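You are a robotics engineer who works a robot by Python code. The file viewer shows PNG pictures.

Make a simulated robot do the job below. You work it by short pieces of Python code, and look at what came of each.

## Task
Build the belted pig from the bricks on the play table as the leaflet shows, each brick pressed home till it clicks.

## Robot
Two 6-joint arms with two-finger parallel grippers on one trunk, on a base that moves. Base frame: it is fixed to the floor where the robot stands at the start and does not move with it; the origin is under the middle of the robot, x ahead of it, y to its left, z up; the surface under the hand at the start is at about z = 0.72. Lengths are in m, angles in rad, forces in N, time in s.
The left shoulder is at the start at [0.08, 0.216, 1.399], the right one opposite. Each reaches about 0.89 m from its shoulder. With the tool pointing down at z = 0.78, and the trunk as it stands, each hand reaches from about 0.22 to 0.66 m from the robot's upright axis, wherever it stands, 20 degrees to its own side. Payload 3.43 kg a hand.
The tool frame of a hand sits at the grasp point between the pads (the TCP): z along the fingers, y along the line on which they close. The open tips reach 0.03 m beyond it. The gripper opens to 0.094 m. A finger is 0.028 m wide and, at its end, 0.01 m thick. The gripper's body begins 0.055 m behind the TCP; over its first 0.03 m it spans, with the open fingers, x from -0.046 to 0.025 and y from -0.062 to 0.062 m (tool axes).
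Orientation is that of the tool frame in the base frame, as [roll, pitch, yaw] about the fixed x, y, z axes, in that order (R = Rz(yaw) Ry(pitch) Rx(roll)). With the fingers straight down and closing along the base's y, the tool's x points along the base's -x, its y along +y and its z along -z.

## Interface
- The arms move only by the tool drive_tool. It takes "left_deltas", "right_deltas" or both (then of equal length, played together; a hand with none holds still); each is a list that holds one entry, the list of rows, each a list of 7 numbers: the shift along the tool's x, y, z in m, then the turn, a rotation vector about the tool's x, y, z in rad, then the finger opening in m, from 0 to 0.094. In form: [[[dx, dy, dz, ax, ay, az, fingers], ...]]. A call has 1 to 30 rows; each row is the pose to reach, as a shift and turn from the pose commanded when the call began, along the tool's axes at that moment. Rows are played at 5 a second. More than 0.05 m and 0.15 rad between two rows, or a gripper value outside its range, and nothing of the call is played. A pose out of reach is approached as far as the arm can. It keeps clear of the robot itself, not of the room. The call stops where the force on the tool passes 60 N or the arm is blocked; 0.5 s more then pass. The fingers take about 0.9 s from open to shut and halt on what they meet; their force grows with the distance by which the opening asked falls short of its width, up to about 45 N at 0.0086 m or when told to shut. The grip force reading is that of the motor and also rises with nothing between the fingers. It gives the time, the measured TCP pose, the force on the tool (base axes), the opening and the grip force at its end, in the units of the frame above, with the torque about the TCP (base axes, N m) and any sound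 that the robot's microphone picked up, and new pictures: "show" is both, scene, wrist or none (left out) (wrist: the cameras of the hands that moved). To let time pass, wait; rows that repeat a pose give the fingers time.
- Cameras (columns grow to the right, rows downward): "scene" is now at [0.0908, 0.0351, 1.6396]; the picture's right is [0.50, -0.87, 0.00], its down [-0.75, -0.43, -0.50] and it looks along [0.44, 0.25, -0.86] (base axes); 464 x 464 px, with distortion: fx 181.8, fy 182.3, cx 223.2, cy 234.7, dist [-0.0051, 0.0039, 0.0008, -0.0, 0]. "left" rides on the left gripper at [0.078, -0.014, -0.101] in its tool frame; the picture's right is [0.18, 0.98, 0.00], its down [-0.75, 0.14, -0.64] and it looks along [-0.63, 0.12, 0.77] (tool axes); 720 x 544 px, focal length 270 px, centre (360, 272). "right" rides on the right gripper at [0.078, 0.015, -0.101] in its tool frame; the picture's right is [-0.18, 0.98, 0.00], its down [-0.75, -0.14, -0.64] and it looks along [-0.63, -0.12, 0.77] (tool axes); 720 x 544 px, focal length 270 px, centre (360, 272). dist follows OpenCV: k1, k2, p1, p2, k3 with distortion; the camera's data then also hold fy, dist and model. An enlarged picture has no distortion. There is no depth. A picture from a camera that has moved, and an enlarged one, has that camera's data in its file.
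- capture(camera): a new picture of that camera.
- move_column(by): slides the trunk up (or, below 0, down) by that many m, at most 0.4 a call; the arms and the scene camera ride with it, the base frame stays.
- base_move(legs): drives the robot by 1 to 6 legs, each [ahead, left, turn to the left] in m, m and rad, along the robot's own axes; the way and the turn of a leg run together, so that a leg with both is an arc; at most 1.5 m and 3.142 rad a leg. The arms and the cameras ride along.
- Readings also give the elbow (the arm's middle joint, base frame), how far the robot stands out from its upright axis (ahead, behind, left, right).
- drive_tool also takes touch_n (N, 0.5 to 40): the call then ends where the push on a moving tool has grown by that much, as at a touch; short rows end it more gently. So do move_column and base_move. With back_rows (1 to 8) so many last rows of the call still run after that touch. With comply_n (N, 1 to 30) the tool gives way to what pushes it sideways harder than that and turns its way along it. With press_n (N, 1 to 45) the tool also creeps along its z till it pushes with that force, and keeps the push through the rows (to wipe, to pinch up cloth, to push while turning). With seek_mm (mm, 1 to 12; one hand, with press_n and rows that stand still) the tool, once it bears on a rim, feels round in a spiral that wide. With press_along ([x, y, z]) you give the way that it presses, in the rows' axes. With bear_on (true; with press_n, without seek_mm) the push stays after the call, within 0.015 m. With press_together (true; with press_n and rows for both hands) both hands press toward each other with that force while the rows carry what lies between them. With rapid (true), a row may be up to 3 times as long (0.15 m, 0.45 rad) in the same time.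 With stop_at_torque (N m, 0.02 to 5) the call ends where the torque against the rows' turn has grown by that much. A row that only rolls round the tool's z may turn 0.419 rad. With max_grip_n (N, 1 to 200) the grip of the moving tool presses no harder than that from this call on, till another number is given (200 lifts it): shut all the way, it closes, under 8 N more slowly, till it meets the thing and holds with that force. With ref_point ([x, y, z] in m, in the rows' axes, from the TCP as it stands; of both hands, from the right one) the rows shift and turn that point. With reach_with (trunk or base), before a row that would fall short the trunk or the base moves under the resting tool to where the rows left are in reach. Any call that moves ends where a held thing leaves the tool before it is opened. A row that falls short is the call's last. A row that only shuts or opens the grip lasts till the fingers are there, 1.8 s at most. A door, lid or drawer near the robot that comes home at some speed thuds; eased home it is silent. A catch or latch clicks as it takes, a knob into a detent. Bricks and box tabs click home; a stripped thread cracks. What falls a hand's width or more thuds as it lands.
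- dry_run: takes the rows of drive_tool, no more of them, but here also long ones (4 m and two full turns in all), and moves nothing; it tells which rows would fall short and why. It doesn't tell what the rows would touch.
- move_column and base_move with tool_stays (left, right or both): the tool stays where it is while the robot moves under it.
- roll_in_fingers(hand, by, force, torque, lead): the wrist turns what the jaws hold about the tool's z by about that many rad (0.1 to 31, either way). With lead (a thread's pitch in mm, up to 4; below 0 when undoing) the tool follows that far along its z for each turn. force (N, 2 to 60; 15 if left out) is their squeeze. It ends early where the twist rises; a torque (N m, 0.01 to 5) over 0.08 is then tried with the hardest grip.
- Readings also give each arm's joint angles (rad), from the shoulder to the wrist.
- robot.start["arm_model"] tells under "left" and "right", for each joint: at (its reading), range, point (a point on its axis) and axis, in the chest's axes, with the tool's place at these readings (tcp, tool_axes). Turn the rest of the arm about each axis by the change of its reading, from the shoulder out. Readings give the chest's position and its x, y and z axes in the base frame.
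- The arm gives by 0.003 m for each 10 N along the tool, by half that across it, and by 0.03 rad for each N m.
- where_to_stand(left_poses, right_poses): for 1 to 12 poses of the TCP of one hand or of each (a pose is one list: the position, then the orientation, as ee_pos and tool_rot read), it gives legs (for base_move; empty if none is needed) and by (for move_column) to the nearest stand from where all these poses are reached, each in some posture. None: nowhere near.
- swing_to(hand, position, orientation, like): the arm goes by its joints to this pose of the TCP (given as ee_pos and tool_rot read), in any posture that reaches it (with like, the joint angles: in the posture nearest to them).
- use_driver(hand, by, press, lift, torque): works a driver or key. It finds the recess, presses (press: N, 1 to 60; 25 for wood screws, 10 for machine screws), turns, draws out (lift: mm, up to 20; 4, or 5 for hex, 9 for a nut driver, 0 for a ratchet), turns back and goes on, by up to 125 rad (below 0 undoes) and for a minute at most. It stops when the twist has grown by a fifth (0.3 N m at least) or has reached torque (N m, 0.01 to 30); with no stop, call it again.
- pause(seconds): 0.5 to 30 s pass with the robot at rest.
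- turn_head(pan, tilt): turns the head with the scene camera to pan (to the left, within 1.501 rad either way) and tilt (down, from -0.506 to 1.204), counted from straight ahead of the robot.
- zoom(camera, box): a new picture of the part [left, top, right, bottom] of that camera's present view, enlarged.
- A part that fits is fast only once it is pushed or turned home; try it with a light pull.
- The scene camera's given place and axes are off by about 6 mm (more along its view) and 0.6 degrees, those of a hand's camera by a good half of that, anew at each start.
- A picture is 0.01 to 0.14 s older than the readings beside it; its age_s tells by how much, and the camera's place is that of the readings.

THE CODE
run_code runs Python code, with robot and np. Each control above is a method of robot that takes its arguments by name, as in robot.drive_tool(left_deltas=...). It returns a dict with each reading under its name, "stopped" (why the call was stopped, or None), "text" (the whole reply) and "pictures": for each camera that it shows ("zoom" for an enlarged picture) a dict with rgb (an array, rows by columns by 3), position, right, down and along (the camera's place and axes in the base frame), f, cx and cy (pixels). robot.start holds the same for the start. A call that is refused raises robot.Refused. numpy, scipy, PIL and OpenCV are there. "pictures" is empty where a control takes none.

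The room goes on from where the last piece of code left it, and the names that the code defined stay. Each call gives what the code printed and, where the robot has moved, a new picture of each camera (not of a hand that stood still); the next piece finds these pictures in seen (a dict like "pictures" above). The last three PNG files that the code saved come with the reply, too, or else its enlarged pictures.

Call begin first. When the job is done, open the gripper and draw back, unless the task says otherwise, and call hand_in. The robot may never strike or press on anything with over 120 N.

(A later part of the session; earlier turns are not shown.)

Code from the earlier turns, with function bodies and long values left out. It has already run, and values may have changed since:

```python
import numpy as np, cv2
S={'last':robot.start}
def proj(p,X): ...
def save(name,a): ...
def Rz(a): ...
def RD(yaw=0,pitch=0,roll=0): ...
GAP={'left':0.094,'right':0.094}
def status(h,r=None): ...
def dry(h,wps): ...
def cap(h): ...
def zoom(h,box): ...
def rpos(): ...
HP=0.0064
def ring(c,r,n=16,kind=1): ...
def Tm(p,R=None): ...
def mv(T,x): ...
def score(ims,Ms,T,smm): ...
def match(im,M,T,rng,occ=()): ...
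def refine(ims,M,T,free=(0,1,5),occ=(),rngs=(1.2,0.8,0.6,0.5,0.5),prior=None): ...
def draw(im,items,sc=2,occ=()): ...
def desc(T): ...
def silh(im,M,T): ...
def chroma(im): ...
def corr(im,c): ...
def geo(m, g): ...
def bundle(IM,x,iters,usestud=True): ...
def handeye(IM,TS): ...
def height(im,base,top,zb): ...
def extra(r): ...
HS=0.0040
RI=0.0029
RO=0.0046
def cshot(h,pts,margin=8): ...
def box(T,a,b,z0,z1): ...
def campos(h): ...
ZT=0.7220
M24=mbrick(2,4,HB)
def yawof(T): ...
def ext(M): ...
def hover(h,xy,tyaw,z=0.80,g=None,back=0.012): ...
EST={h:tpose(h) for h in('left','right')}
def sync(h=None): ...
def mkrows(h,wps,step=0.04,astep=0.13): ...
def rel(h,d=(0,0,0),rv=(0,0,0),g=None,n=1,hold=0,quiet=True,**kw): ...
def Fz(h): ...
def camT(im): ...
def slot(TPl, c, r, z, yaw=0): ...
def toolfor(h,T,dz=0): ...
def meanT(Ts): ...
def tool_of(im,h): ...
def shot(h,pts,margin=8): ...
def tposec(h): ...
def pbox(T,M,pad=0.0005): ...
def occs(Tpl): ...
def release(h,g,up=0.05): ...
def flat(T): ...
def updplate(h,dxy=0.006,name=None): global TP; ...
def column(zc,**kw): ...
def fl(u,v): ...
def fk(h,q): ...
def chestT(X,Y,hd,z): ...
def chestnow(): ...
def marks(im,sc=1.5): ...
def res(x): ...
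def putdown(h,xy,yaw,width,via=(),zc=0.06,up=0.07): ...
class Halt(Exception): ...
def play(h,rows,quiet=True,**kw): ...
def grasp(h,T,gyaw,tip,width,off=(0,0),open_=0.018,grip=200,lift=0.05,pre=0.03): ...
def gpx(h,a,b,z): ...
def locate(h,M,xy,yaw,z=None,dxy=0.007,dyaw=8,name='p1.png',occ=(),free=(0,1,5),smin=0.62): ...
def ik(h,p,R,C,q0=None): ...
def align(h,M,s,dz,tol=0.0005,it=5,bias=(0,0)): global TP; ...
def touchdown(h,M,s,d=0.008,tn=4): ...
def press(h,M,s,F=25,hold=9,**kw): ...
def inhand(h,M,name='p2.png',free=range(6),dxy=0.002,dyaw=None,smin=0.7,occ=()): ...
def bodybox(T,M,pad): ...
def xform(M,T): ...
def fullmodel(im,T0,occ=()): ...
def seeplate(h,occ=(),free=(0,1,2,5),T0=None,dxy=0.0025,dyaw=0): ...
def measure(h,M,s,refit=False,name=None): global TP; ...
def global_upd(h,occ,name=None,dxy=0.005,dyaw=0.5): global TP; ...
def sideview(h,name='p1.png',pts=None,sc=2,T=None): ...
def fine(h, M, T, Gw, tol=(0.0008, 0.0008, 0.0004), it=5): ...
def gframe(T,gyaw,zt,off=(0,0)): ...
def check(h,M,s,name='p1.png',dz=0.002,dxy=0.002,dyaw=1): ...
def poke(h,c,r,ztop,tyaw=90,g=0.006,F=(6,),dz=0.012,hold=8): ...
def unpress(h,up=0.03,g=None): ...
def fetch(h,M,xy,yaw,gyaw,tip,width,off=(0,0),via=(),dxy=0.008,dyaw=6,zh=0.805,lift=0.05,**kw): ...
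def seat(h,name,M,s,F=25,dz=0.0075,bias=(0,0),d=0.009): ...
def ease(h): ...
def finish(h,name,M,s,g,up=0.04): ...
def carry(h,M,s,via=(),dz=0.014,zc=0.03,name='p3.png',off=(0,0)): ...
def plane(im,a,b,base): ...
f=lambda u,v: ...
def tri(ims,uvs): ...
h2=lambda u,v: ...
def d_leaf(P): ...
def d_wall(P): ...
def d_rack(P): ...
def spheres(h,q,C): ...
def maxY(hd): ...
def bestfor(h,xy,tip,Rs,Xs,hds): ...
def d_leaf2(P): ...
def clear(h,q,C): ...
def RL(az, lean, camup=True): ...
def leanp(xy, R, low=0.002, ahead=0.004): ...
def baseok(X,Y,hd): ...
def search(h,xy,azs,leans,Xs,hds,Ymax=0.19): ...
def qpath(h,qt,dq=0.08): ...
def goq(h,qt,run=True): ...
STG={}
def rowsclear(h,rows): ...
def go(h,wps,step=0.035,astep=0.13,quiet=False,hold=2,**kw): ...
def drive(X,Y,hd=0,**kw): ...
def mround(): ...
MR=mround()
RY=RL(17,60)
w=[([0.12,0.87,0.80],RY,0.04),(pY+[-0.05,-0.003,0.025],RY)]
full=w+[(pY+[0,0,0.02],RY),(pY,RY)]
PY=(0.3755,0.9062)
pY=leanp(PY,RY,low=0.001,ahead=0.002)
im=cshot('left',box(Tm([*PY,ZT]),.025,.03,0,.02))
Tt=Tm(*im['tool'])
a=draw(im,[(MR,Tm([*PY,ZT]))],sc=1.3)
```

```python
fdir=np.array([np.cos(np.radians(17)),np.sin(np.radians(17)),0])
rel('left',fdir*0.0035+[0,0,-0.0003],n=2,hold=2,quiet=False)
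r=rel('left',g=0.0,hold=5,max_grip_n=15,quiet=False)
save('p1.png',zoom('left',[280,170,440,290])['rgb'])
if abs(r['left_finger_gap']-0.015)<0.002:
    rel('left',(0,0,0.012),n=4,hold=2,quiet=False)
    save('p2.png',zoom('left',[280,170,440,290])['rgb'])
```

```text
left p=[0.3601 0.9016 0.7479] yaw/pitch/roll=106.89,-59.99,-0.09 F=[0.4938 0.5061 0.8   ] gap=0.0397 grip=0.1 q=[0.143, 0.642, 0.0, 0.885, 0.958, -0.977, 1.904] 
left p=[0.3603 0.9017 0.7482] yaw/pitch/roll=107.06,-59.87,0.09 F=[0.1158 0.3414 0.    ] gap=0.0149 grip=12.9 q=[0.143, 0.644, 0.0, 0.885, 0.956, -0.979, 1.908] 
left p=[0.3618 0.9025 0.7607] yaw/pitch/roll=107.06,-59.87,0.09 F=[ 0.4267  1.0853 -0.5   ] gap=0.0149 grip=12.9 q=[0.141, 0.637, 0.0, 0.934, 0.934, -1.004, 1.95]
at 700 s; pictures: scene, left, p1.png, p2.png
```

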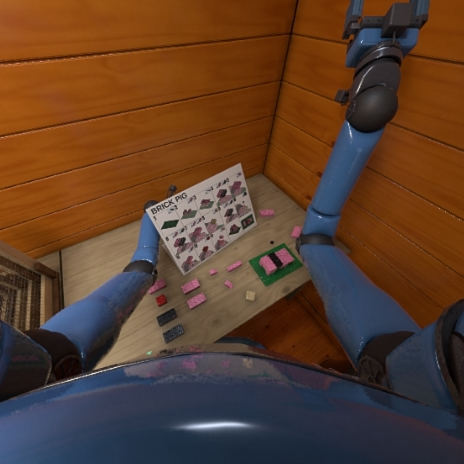

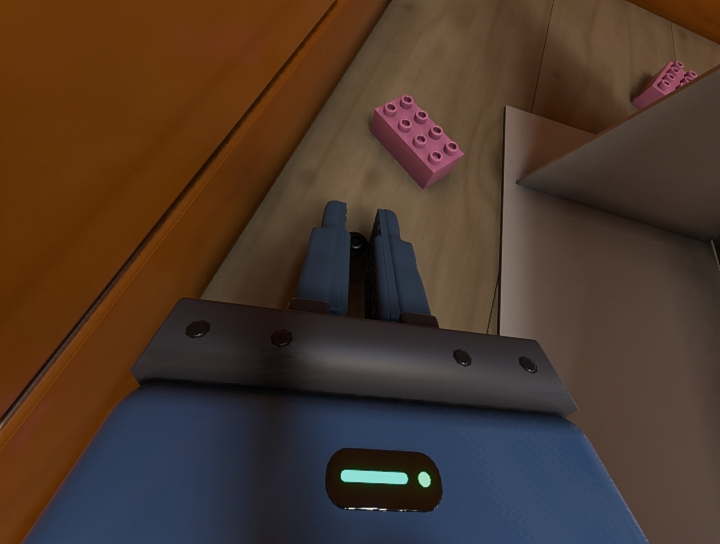

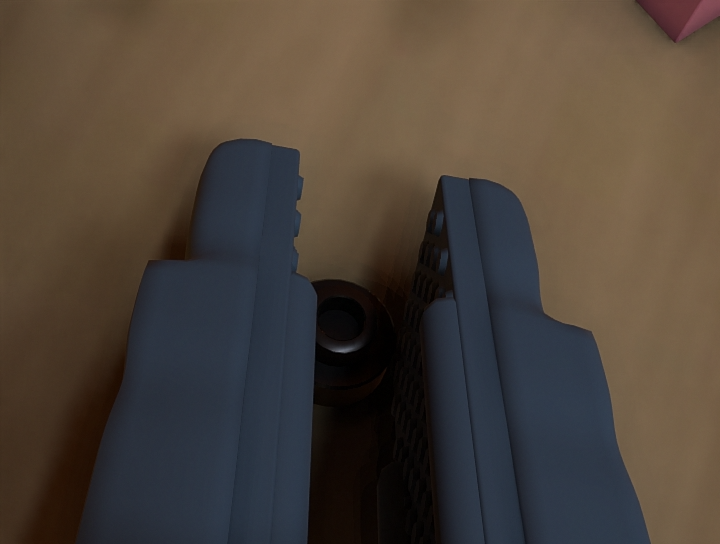

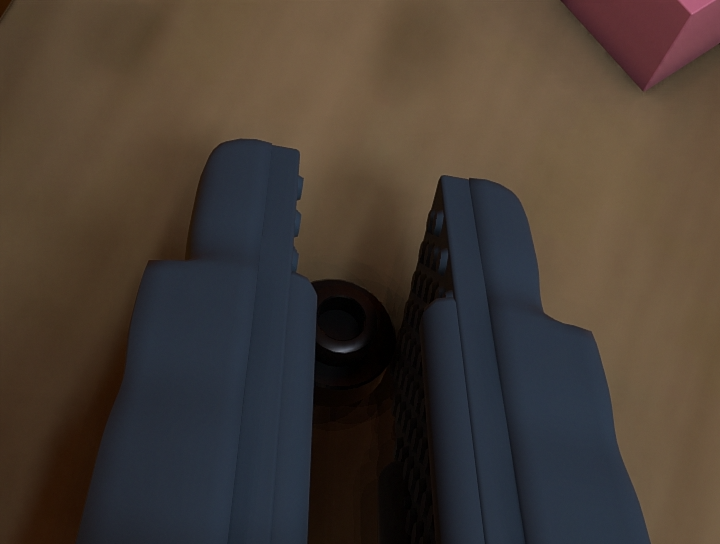

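```python
go('left',[([0.20,0.885,0.765],None)],step=0.012)
print(S['last']['left_elbow'])
column(1.25,tool_stays='left')
go('left',[([0.07,0.83,0.762],RY)],step=0.015)
print(S['last']['left_elbow'])
r=go('left',[([0.07,0.83,0.742],None)],step=0.0015,touch_n=2.5,hold=0)
pt,Rt=tposec('left'); PY2=(pt+(np.array([*PY,0])-(pY+fdir*0.0035)))[:2]; print(PY2)
rel('left',g=0.04,hold=3); rel('left',(0,0,0.02),n=4); rel('left',(-0.02,0,0.04),n=2,hold=2,quiet=False)
save('p1.png',zoom('left',[260,120,460,300])['rgb'])
```

```text
left p=[0.2022 0.8843 0.7637] yaw/pitch/roll=107.06,-59.87,0.09 F=[ 0.4817 -0.1341  0.3   ] gap=0.0149 grip=13.1 q=[0.426, 0.442, 0.0, 1.274, 0.974, -1.319, 1.901] 
[0.3153, 0.4032, 0.8584]
chest 1.2485 
left p=[0.0694 0.8281 0.7625] yaw/pitch/roll=107.06,-59.87,0.09 F=[0.4084 0.9451 0.2   ] gap=0.0149 grip=12.8 q=[0.707, 0.298, 0.0, 1.237, 1.045, -1.463, 1.595] 
[0.2516, 0.3944, 0.9122]
left p=[0.0706 0.8307 0.7467] yaw/pitch/roll=106.49,-60.33,-0.49 F=[0.6096 0.8476 0.4   ] gap=0.015 grip=13.6 q=[0.705, 0.311, 0.0, 1.169, 1.059, -1.429, 1.541] stopped in row 13 (left hand): the force on the tool changed by as much as was asked; the commanded pose now lies on the row's line, as far along as the tool got
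[0.0837 0.8345]
left p=[0.0504 0.8302 0.8105] yaw/pitch/roll=106.60,-60.28,-0.49 F=[-0.1585 -0.122   0.6   ] gap=0.0402 grip=0.0 q=[0.745, 0.304, 0.0, 1.377, 1.047, -1.566, 1.695]
at 715 s; pictures: scene, right, left, p1.png
```

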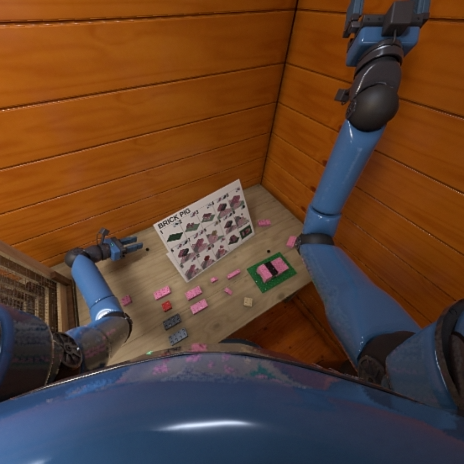

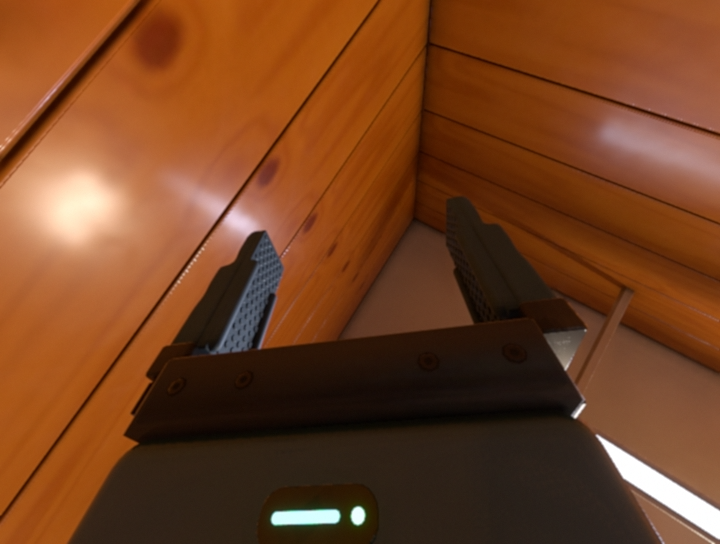

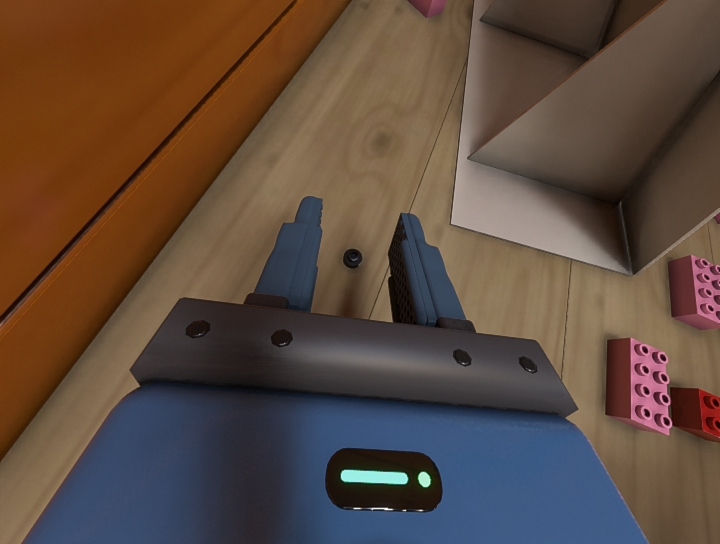

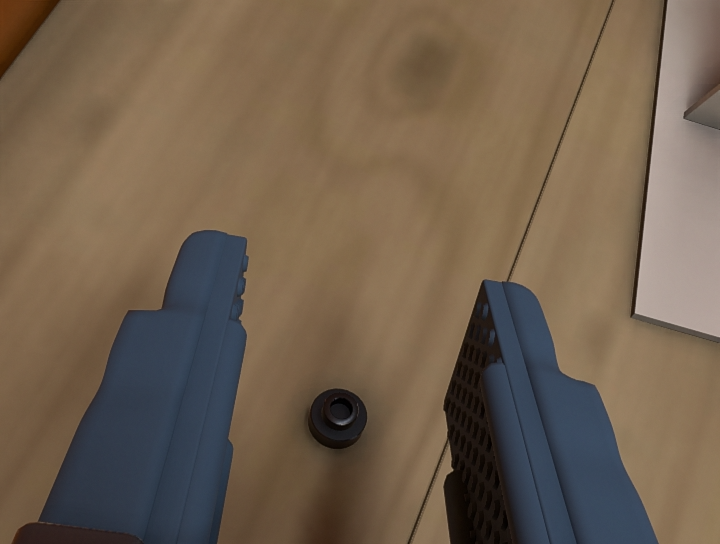

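```python
go('left',[([0.04,0.82,0.83],RL(10,25),0.05),([0.075,0.835,0.79],RD(60))],quiet=True)
Ty,im=locate('left',MR,PY2,0,dxy=0.005,dyaw=0,free=(0,1),smin=0.5)
Ty=Tm(Ty[:3,3],Rz(0))
grasp('left',Ty,60,0.001,0.0156,lift=0.03,grip=15)
go('left',[([0.03,0.72,0.80],RD(20))],quiet=True)
column(1.33)
STG['eye2']=putdown('left',(0.40,0.557),-60,0.0156,zc=0.04,up=0.05,via=[([0.06,0.56,0.83],RD(0)),([0.25,0.50,0.81],RD(0))])
save('p2.png',zoom('left',[260,100,460,280])['rgb'])
```

```text
located mm [ 88.16 837.04 720.73] rpy [0. 0. 0.] score 0.90/0.93 n 81 rms 0.146
left p=[0.0873 0.8366 0.7527] yaw/pitch/roll=59.91,-0.11,0.32 F=[-0.1402  0.0183  1.    ] gap=0.0149 grip=12.9 q=[0.321, 0.487, 0.0, 1.239, 0.0, -1.731, 1.239] 
left p=[0.087  0.8369 0.7842] yaw/pitch/roll=59.91,-0.11,0.32 F=[-0.378  -0.1647  0.7   ] gap=0.0149 grip=13.0 q=[0.319, 0.49, 0.0, 1.328, 0.0, -1.824, 1.241] 
left hand out of reach, approached as far as the arm can: row 6 (row 6: joint 5 at its end (1 is at the shoulder); short by 0.01 m and 0.052 rad)
Traceback (most recent call last):
  File "code105", line 6, in <module>
    go('left',[([0.03,0.72,0.80],RD(20))],quiet=True)
    ~~^^^^^^^^^^^^^^^^^^^^^^^^^^^^^^^^^^^^^^^^^^^^^^^
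  File "code89", line 14, in go
    return play(h,rows,quiet,**kw)
  File "code48", line 6, in play
    if 'out of reach' in r['text']: raise Halt('out of reach')
                                    ^^^^^^^^^^^^^^^^^^^^^^^^^^
Halt: out of reach
at 727 s; pictures: scene, left, p1.png
```

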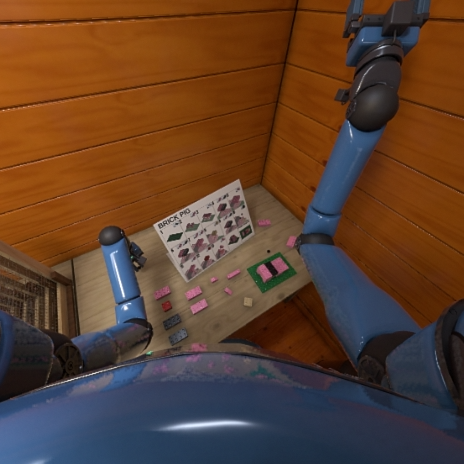

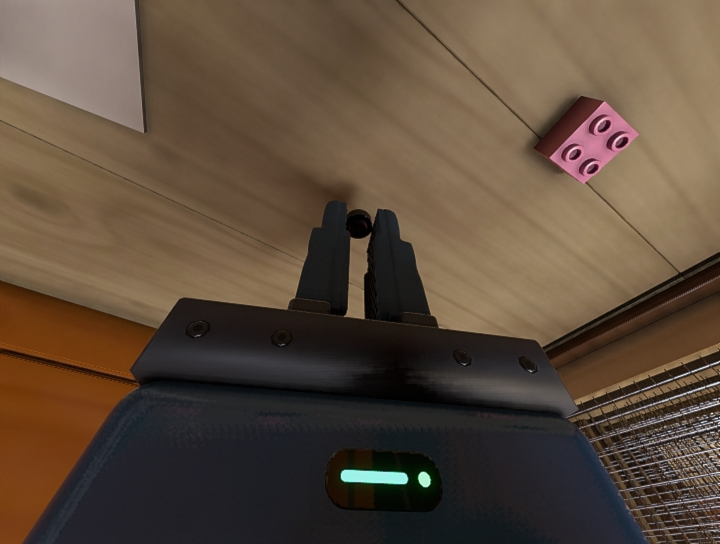

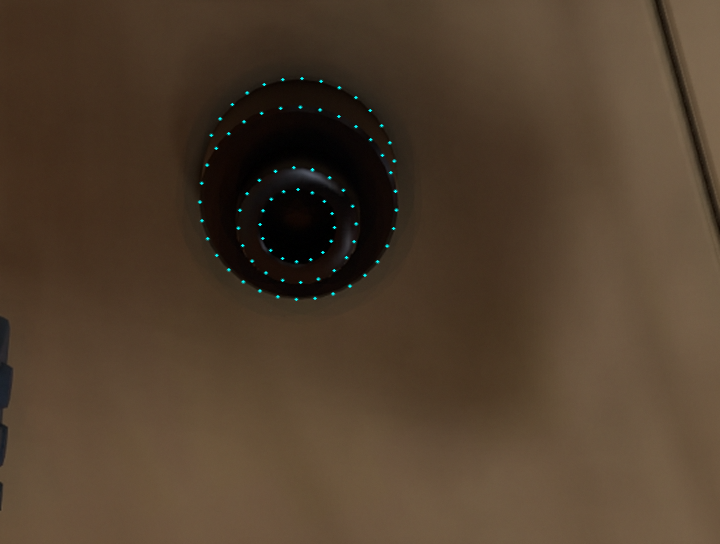

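```python
column(1.35)
go('left',[([0.03,0.68,0.81],RD(10))],quiet=True)
STG['eye2']=putdown('left',(0.40,0.557),-60,0.0156,zc=0.04,up=0.05,via=[([0.07,0.56,0.80],RD(0)),([0.25,0.50,0.80],RD(0))])
save('p2.png',zoom('left',[260,100,460,280])['rgb'])
```

```text
chest 1.3493 
left p=[0.4001 0.558  0.7525] yaw/pitch/roll=-0.08,-0.17,0.26 F=[-0.1647  0.378   0.6   ] gap=0.015 grip=13.8 q=[-0.545, 0.36, 0.0, 1.121, 0.0, -1.485, 1.059] stopped in row 7 (left hand): the force on the tool changed by as much as was asked; the commanded pose now lies on the row's line, as far along as the tool got
at 740 s; pictures: scene, right, left, p2.png
```

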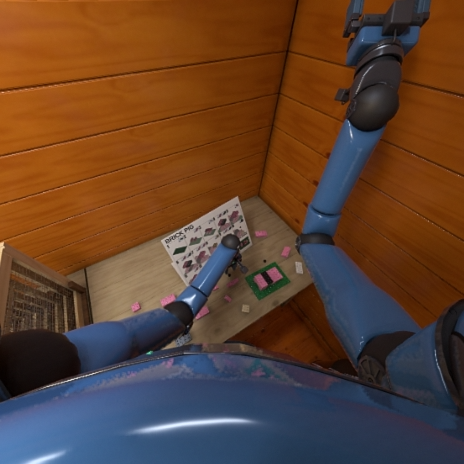

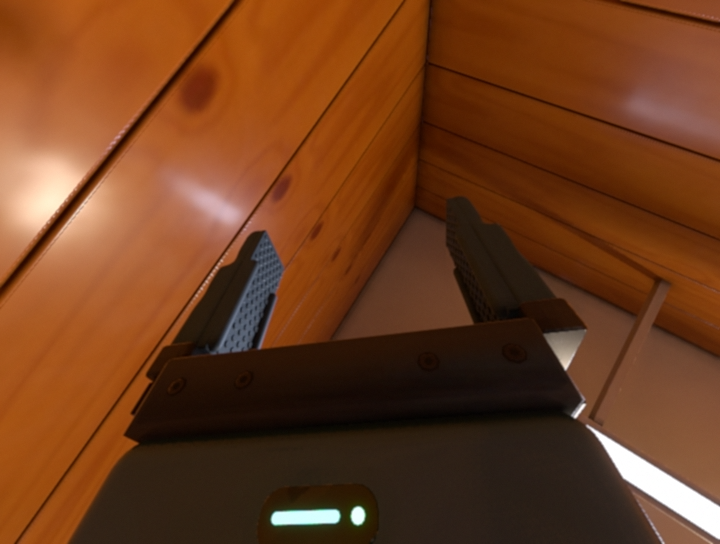

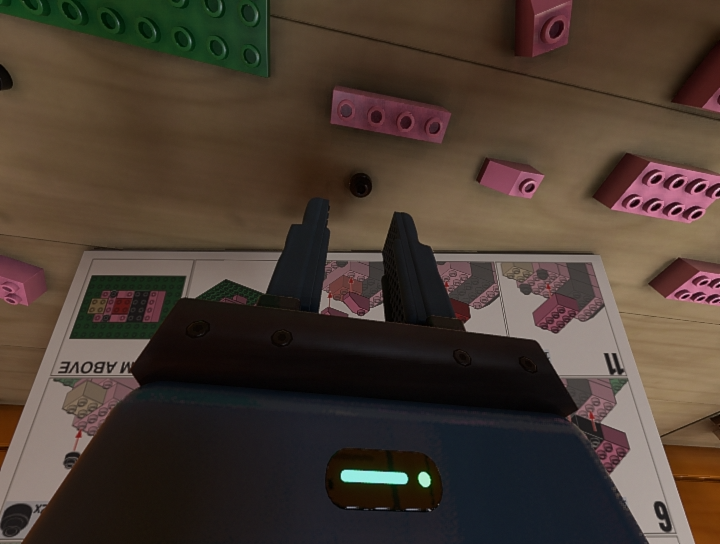

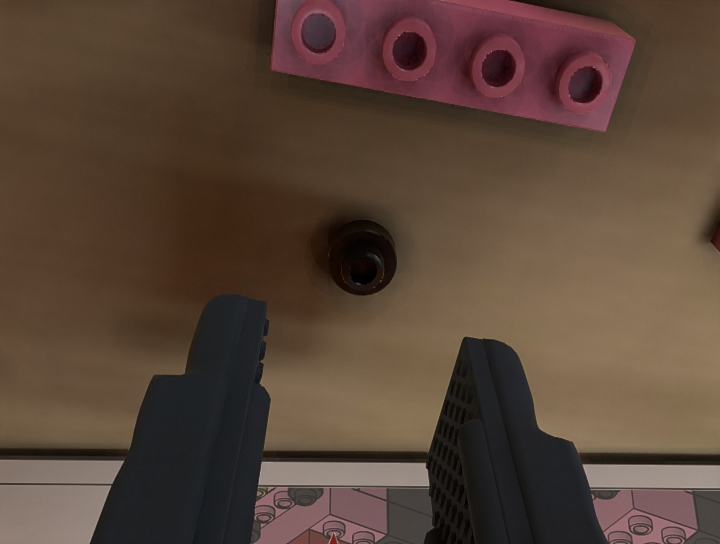

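```python
go('left',[([0.28,0.50,0.85],RD(-10,5)),([0.12,0.57,0.88],RD(-25,15))],quiet=True)
drive(0.21,0.11,-29.4); drive(0.21,0.11,0)
goq('left',[0.15,0.9,0,2.0,0,-0.7,0])
drive(0.42,0.18,0)
PF=(0.479,0.897); X,Y,hd=rpos(); out=[]
for az in (160,165,170):
    for ln in (56,60,63):
        R=RL(az,ln);p=leanp(PF,R,low=0.002,ahead=0.003)
        for zc in (1.14,1.17,1.2,1.23):
            C=chestT(X,Y,hd,zc);q,e=ik('right',p,R,C,q0=[0,0.7,0,0.6,1.0,-0.8,1.7])
            if e<0.001 and q[3]>0.45: c=clear('right',q,C);out.append((round(min(c[0],c[1],c[3]+0.012),4),az,ln,zc,c.round(3),q.round(2)))
out.sort(key=lambda a:-a[0])
for l in out[:8]: print('   ',*l)
```

```text
left clearance on the way [0.1006 0.3477 0.2121 0.2121]
right clearance on the way [0.3943 0.081  0.6772 0.3776]
base [  0.2138   0.1092 -29.6792] 
left clearance on the way [0.1031 0.3886 0.1816 0.2111]
right clearance on the way [0.2617 0.0756 0.6652 0.3763]
base [0.2135 0.112  0.6875] 
min clearance leaf/wall/rack/table [0.1783 0.2106 0.149  0.2149]
left p=[-0.0956  0.767   1.5727] yaw/pitch/roll=-170.32,54.03,179.66 F=[ 0.0427 -0.2195  0.3   ] gap=0.0332 grip=0.0 q=[0.145, 0.902, 0.0, 1.995, -0.007, -0.7, -0.002] 
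left clearance on the way [0.1645 0.1448 0.1487 0.3715]
right clearance on the way [0.2378 0.1169 0.6648 0.3755]
base [0.4196 0.1779 0.6875] 
    0.0265 170 60 1.14 [0.026 0.031 0.78  0.017] [ 0.07  0.83  0.    0.63  1.06 -1.42  1.53]
    0.0237 165 63 1.14 [0.025 0.038 0.778 0.012] [ 0.08  0.74  0.    0.77  1.1  -1.37  1.61]
    0.0237 165 63 1.17 [0.025 0.038 0.778 0.012] [ 0.08  0.78  0.    0.59  1.13 -1.31  1.48]
    0.0237 170 63 1.14 [0.031 0.031 0.783 0.012] [ 0.08  0.84  0.    0.57  1.11 -1.41  1.48]
    0.0235 165 60 1.17 [0.024 0.037 0.774 0.017] [ 0.07  0.77  0.    0.65  1.07 -1.32  1.54]
    0.0228 165 60 1.14 [0.023 0.037 0.774 0.017] [ 0.07  0.74  0.    0.81  1.04 -1.38  1.65]
    0.0223 170 56 1.17 [0.022 0.03  0.773 0.023] [ 0.06  0.87  0.    0.49  1.   -1.35  1.47]
    0.0204 165 56 1.2 [0.02  0.036 0.769 0.023] [ 0.05  0.83  0.    0.49  1.02 -1.25  1.47]
at 758 s; pictures: scene, right, left
```

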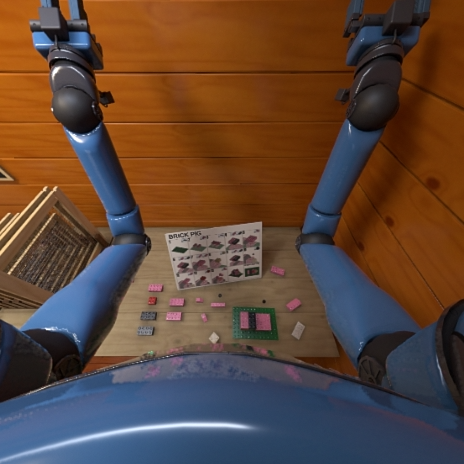

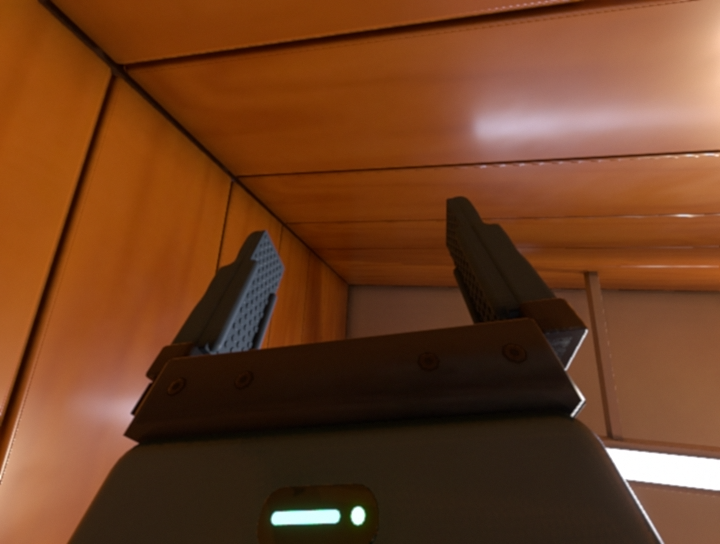

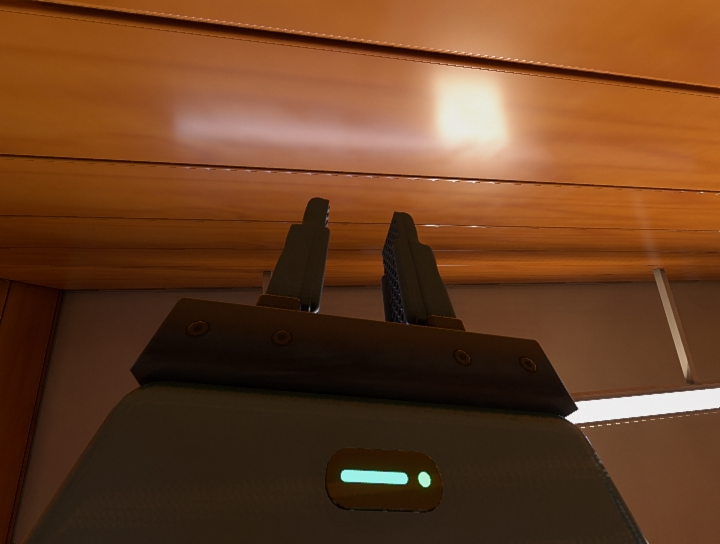

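```python
_sph=spheres
def clear(h,q,C):
    s=spheres(h,q,C);P=s[:,:3];r=s[:,3];T=C@fk(h,q)[1];g=GAP[h]/2+0.007
    Fp=np.array([[0,sy*g,z] for sy in(-1,1) for z in(0.022,-0.02)])@T[:3,:3].T+T[:3,3];P2=np.vstack([P,Fp]);r2=np.r_[r,[0.012]*4]
    return np.array([(d_leaf2(P2)-r2).min(),(d_wall(P2)-r2).min(),(d_rack(P2)-r2).min(),(P[:,2]-r-ZT)[P[:,1]>0.26].min()])
goq('right',[0.15,0.3,0,2.3,0,-1.4,0]); goq('right',[0.17,0.35,0,1.55,0,-1.8,0])
RF=RL(165,60); pF=leanp(PF,RF,low=0.002,ahead=0.003); print(pF)
w=[([0.70,0.76,0.90],RD(-90))]
print(dry('right',w)); go('right',w)
w=[([0.67,0.85,0.88],RL(165,45))]
print(dry('right',w),rowsclear('right',mkrows('right',w)[0]))
```

```text
min clearance leaf/wall/rack/table [0.1989 0.0883 0.8502 0.2325]
right p=[0.7112 0.783  1.1929] yaw/pitch/roll=-7.36,68.70,-0.55 F=[-0.2133 -0.5427  0.1   ] gap=0.0939 grip=0.1 q=[0.164, 0.302, 0.0, 2.3, 0.014, -1.403, -0.012] 
min clearance leaf/wall/rack/table [0.0545 0.1152 0.851  0.2157]
right p=[0.7065 0.7451 0.8836] yaw/pitch/roll=-9.13,5.96,0.15 F=[-0.5488  0.7133  0.6   ] gap=0.0939 grip=0.1 q=[0.162, 0.347, 0.0, 1.548, 0.002, -1.792, 0.009] 
[0.4954 0.8926 0.7494]
every row is in reach
right p=[0.6981 0.7591 0.9013] yaw/pitch/roll=-89.93,-0.06,0.03 F=[ 0.2805 -0.0366 -0.1   ] gap=0.0939 grip=0.0 q=[0.14, 0.452, 0.0, 1.442, 0.003, -1.894, 1.442] 
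every row is in reach (array([0.027 , 0.0501, 0.8549, 0.1665]), array([0.0216, 0.1535, 0.8503, 0.2325]))
at 766 s; pictures: scene, right
```

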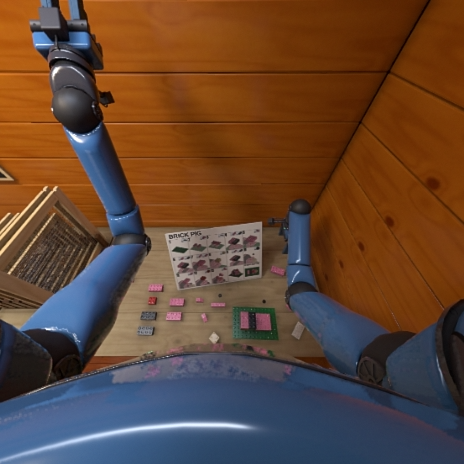

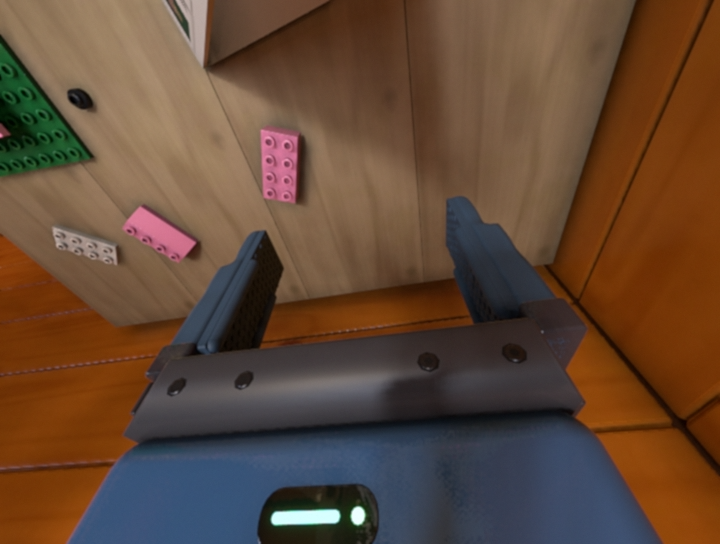

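```python
go('right',[([0.72,0.80,0.89],RL(175,12)),([0.67,0.865,0.86],RL(165,45)),([0.62,0.875,0.84],RL(165,55))],step=0.02)
X,Y,hd=rpos()
for zc in (1.3,1.24,1.17):
    C=chestT(X,Y,hd,zc);q,e=ik('right',*EST['right'],C);print(zc,round(e,4),q.round(2),clear('right',q,C),clear('left',np.array(S['last']['left_joint angles']),C))
```

```text
right p=[0.6674 0.8619 0.8615] yaw/pitch/roll=-105.11,-45.03,-0.21 F=[0.0731 0.5609 0.4   ] gap=0.0939 grip=0.1 q=[0.311, 0.962, 0.0, 0.182, 0.824, -1.302, 1.236] right hand out of reach, approached as far as the arm can: row 9 (row 9: the arm is stretched; short by 0.018 m and 0.052 rad)
Traceback (most recent call last):
  File "code109", line 2, in <module>
    go('right',[([0.72,0.80,0.89],RL(175,12)),([0.67,0.865,0.86],RL(165,45)),([0.62,0.875,0.84],RL(165,55))],step=0.02)
    ~~^^^^^^^^^^^^^^^^^^^^^^^^^^^^^^^^^^^^^^^^^^^^^^^^^^^^^^^^^^^^^^^^^^^^^^^^^^^^^^^^^^^^^^^^^^^^^^^^^^^^^^^^^^^^^^^^^
  File "code89", line 14, in go
    return play(h,rows,quiet,**kw)
  File "code48", line 6, in play
    if 'out of reach' in r['text']: raise Halt('out of reach')
                                    ^^^^^^^^^^^^^^^^^^^^^^^^^^
Halt: out of reach
at 769 s; pictures: scene, right
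```

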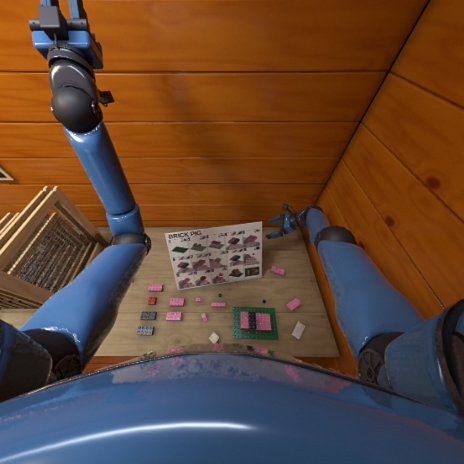

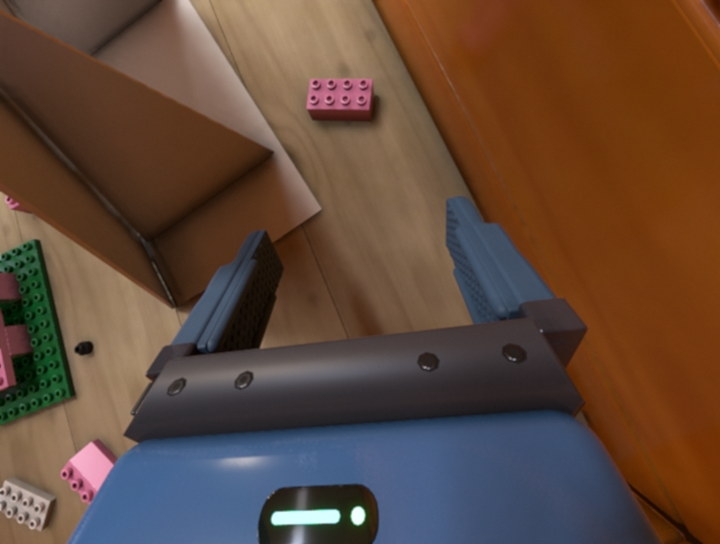

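```python
go('right',[([0.66,0.85,0.875],None)],quiet=True)
X,Y,hd=rpos(); ok=True
for zc in (1.3,1.24,1.17):
    C=chestT(X,Y,hd,zc);q,e=ik('right',*EST['right'],C);cr,cl=clear('right',q,C),clear('left',np.array(S['last']['left_joint angles']),C);print(zc,round(e,4),q.round(2),cr,cl); ok&=min(cr.min(),cl.min())>0.02
if ok:
    column(1.17,tool_stays='right'); print(status('right'))
    w=[([0.62,0.88,0.82],RF),(pF+[0.05,-0.008,0.035],RF)]
    full=w+[(pF+[0,0,0.03],RF),(pF,RF)]
    print(dry('right',full), rowsclear('right',mkrows('right',full)[0]))
```

```text
1.3 0.0 [ 0.3   0.69  0.    0.93  0.79 -1.62  1.58] [0.0618 0.0603 0.8661 0.1606] [0.1364 0.1048 0.3513 0.3244]
1.24 0.0 [ 0.3   0.69  0.    1.11  0.8  -1.75  1.71] [0.0618 0.0603 0.8594 0.1606] [0.1062 0.1048 0.3513 0.2644]
1.17 0.0 [ 0.3   0.74  0.    1.24  0.84 -1.88  1.85] [0.0618 0.0603 0.8529 0.1445] [0.0744 0.1048 0.3513 0.1944]
chest 1.1739 
right p=[0.6597 0.8508 0.8758] yaw/pitch/roll=-105.17,-45.09,-0.15 F=[-0.0671  0.5792  0.3   ] gap=0.0939 grip=0.0 q=[0.304, 0.738, 0.0, 1.23, 0.834, -1.873, 1.841]
every row is in reach (array([0.011 , 0.0165, 0.708 , 0.0167]), array([0.0623, 0.0601, 0.8516, 0.1487]))
at 773 s; pictures: scene, right, left
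```

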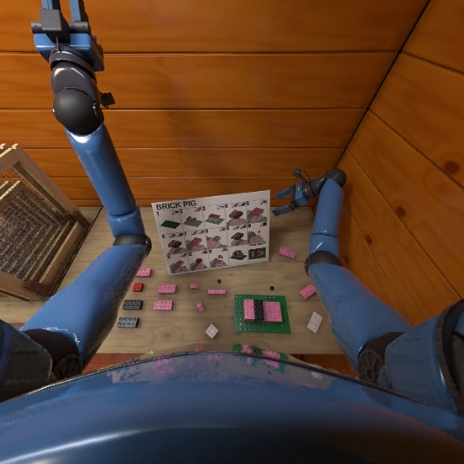

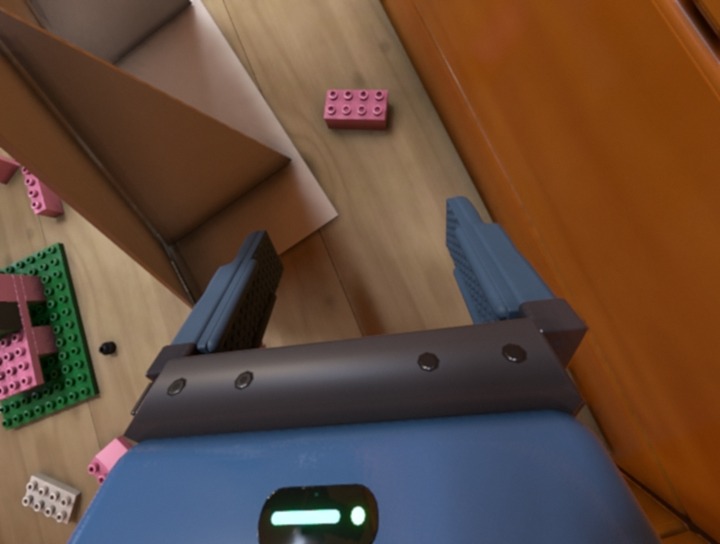

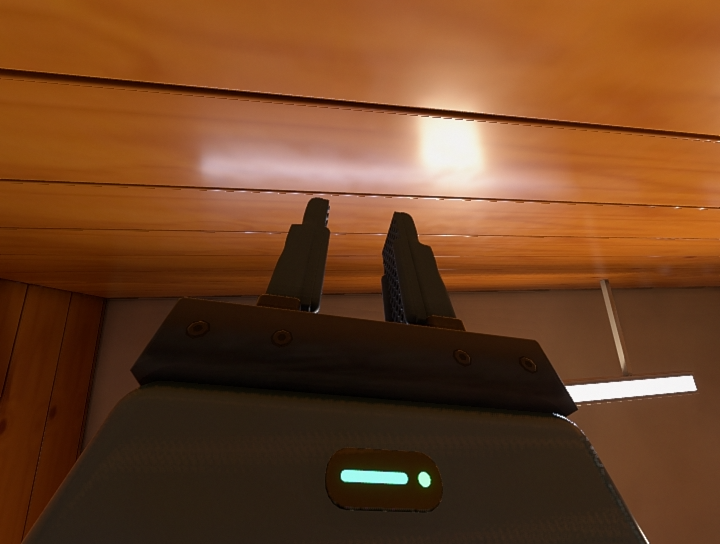

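```python
fF=np.array([np.cos(np.radians(165)),np.sin(np.radians(165)),0])
w=[([0.63,0.875,0.80],RF,0.088),(pF-0.05*fF+[0,0,0.015],RF)]
for k,ww in enumerate([w,w+[(pF+[0,0,0.008],RF)],w+[(pF+[0,0,0.003],RF),(pF,RF)]]): print(rowsclear('right',mkrows('right',ww)[0])[0])
go('right',w[:1],step=0.02); go('right',w[1:],step=0.008,touch_n=4)
TF,im=locate('right',M24,PF,-29.6,dxy=0.005,dyaw=2)
```

```text
[0.01   0.0303 0.7563 0.0317]
[0.01   0.0165 0.708  0.0247]
[0.01   0.0165 0.708  0.0167]
right p=[0.6315 0.8744 0.7995] yaw/pitch/roll=-105.23,-59.99,-0.15 F=[0.0793 0.061  0.4   ] gap=0.0882 grip=0.1 q=[0.3, 0.759, 0.0, 0.819, 1.047, -1.6, 1.566] 
right p=[0.5425 0.8803 0.7637] yaw/pitch/roll=-105.23,-59.99,-0.15 F=[ 0.5182  0.1464 -0.7   ] gap=0.0882 grip=0.1 q=[0.152, 0.719, 0.0, 0.782, 1.052, -1.433, 1.571] 
located mm [483.1  899.42 721.9 ] rpy [  0.     0.   -29.01] score 0.89/0.93 n 440 rms 0.091
at 779 s; pictures: scene, right, p1.png
```

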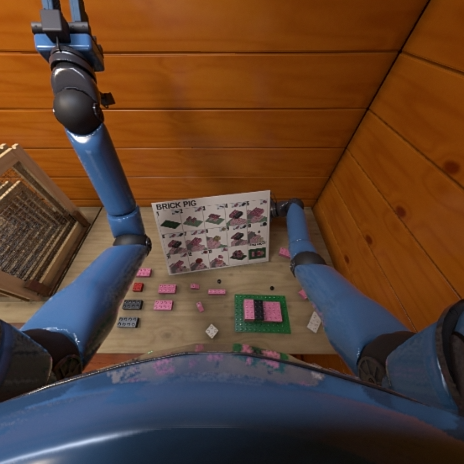

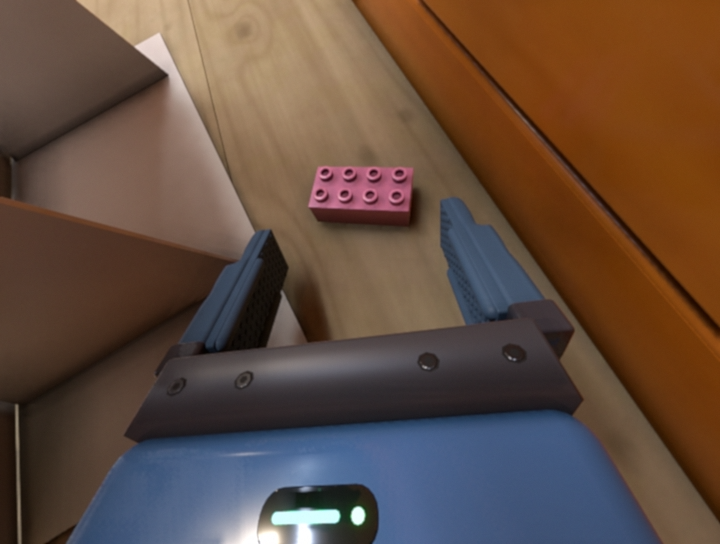

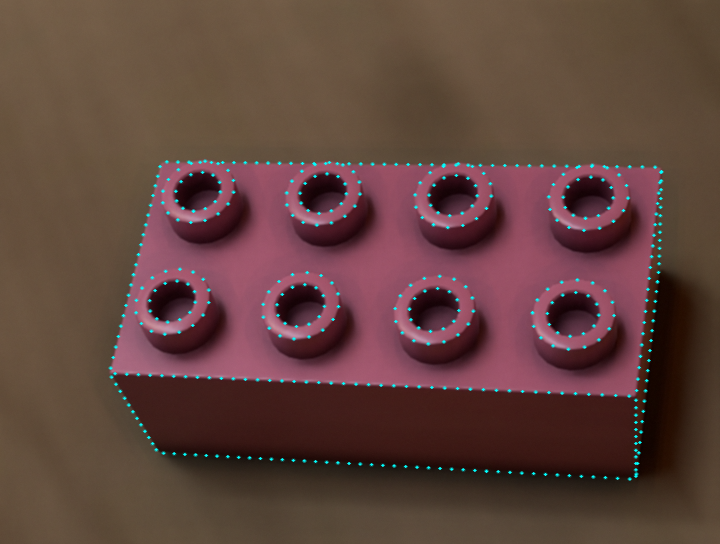

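```python
print(status('right'))
print(rpos())
print(TF, RF)
import inspect
p=cap('right')
```

```text
right p=[0.5425 0.8803 0.7637] yaw/pitch/roll=-105.23,-59.99,-0.15 F=[ 0.5182  0.1464 -0.7   ] gap=0.0882 grip=0.1 q=[0.152, 0.719, 0.0, 0.782, 1.052, -1.433, 1.571]
[0.4196 0.1778 0.6875]
[[ 0.8745  0.485   0.      0.4831]
 [-0.485   0.8745  0.      0.8994]
 [ 0.      0.      1.      0.722 ]
 [ 0.      0.      0.      1.    ]] [[-0.483   0.2588 -0.8365]
 [ 0.1294  0.9659  0.2241]
 [ 0.866   0.     -0.5   ]]
at 779 s; pictures: none, as the robot has not moved
```

```python
from PIL import Image
print(type(p), p.keys() if isinstance(p,dict) else None)
pic=p if 'rgb' in p else p['pictures']['right']
Image.fromarray(pic['rgb']).save('a.png')
PF=tuple(TF[:2,3]); pF=leanp(PF,RF,low=0.002,ahead=0.003); print(pF, fF)
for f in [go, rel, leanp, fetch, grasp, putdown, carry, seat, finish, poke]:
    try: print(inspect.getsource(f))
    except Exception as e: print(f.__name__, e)
```

```text
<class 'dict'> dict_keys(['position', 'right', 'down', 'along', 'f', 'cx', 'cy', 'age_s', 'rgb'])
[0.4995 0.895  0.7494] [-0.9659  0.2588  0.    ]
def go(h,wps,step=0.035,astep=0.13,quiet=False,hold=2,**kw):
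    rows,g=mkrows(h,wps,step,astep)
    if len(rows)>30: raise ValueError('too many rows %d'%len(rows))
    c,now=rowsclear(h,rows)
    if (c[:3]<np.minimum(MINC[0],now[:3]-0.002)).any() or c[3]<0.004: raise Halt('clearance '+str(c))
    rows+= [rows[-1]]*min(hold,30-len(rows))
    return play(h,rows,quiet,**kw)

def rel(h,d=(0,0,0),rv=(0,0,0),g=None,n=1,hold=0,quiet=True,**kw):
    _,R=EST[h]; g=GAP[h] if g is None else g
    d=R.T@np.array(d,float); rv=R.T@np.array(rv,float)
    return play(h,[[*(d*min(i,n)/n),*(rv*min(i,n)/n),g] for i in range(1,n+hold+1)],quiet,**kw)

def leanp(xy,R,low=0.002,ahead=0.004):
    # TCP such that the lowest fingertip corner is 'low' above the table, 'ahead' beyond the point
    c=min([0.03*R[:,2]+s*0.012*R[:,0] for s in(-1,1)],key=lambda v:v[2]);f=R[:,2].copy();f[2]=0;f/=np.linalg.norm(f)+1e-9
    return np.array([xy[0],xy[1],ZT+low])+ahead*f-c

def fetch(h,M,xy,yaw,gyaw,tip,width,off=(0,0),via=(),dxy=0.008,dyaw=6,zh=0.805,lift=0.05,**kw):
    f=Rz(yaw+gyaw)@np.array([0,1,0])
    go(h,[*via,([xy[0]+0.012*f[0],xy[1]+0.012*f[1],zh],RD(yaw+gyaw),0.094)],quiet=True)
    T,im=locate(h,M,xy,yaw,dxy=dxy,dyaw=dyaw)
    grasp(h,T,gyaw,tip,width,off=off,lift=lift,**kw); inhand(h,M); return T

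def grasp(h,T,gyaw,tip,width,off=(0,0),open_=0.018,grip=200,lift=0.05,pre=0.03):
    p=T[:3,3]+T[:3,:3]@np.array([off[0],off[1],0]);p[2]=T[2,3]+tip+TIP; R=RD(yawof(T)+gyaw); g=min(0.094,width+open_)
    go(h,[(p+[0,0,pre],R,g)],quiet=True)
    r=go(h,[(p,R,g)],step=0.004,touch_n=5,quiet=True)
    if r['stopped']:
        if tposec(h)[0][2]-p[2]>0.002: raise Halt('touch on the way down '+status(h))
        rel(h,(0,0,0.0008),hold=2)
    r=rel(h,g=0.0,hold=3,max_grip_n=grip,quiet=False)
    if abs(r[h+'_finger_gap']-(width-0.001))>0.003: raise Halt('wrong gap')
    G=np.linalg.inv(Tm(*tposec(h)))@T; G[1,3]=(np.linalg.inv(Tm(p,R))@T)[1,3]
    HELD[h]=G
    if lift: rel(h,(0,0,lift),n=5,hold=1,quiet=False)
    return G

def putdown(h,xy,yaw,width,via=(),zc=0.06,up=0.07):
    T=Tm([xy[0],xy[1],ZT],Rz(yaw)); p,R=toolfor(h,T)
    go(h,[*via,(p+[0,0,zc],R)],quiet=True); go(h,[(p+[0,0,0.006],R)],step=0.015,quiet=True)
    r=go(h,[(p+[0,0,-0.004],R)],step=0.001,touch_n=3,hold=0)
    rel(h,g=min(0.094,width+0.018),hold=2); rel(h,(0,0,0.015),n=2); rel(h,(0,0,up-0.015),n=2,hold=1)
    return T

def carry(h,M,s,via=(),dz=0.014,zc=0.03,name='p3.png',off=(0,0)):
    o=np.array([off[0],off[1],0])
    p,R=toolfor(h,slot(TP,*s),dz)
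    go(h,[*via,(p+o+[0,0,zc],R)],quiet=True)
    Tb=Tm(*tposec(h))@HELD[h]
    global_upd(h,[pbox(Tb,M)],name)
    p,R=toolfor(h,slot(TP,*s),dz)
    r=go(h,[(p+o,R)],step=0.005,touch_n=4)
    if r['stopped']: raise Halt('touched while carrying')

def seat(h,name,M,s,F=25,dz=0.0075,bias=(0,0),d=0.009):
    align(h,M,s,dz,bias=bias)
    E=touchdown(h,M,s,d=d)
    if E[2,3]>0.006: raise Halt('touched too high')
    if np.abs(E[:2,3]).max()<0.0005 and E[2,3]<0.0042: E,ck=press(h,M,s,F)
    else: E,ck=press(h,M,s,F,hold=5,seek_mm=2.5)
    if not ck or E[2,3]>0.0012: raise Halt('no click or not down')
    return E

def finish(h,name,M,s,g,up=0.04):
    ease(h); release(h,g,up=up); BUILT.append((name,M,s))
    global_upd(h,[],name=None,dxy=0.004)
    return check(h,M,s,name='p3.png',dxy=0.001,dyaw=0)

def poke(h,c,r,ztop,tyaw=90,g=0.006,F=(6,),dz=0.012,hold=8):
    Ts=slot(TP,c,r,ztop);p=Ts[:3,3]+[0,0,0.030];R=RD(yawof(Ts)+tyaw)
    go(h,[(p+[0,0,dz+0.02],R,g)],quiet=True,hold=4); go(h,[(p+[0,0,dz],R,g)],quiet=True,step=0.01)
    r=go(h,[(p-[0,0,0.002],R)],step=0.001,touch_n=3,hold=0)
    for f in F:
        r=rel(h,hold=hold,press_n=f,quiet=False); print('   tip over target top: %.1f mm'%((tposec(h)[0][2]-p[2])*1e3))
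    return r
at 779 s; pictures: a.png
```

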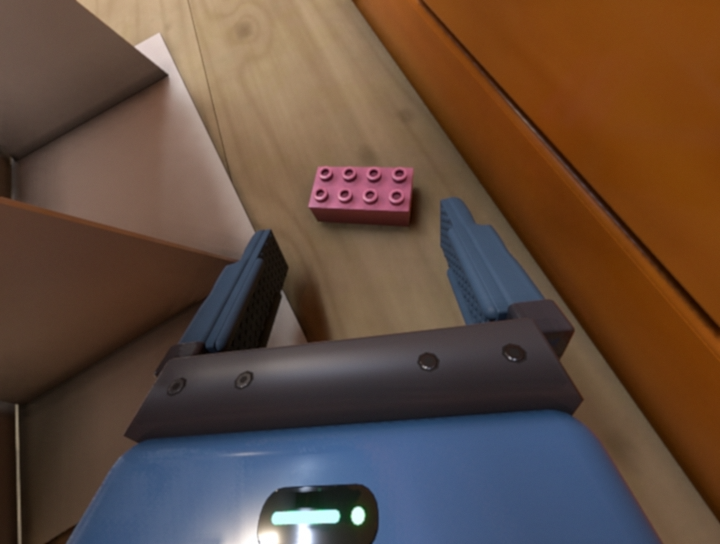

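```python
h='right'
pn,Rn=tposec(h); print(pn)
r=go(h,[(pF-0.02*fF+[0,0,0.006],RF,0.088)],step=0.005,touch_n=3)
print(r['stopped'])
pic=cap('right'); Image.fromarray(pic['rgb']).save('a.png')
```

```text
[0.544  0.8795 0.7645]
right p=[0.5172 0.8887 0.7551] yaw/pitch/roll=-105.23,-59.99,-0.26 F=[-0.3903  0.8353 -0.7   ] gap=0.0882 grip=0.1 q=[0.106, 0.763, 0.0, 0.672, 1.063, -1.361, 1.534] 
None
at 781 s; pictures: scene, right, a.png
```

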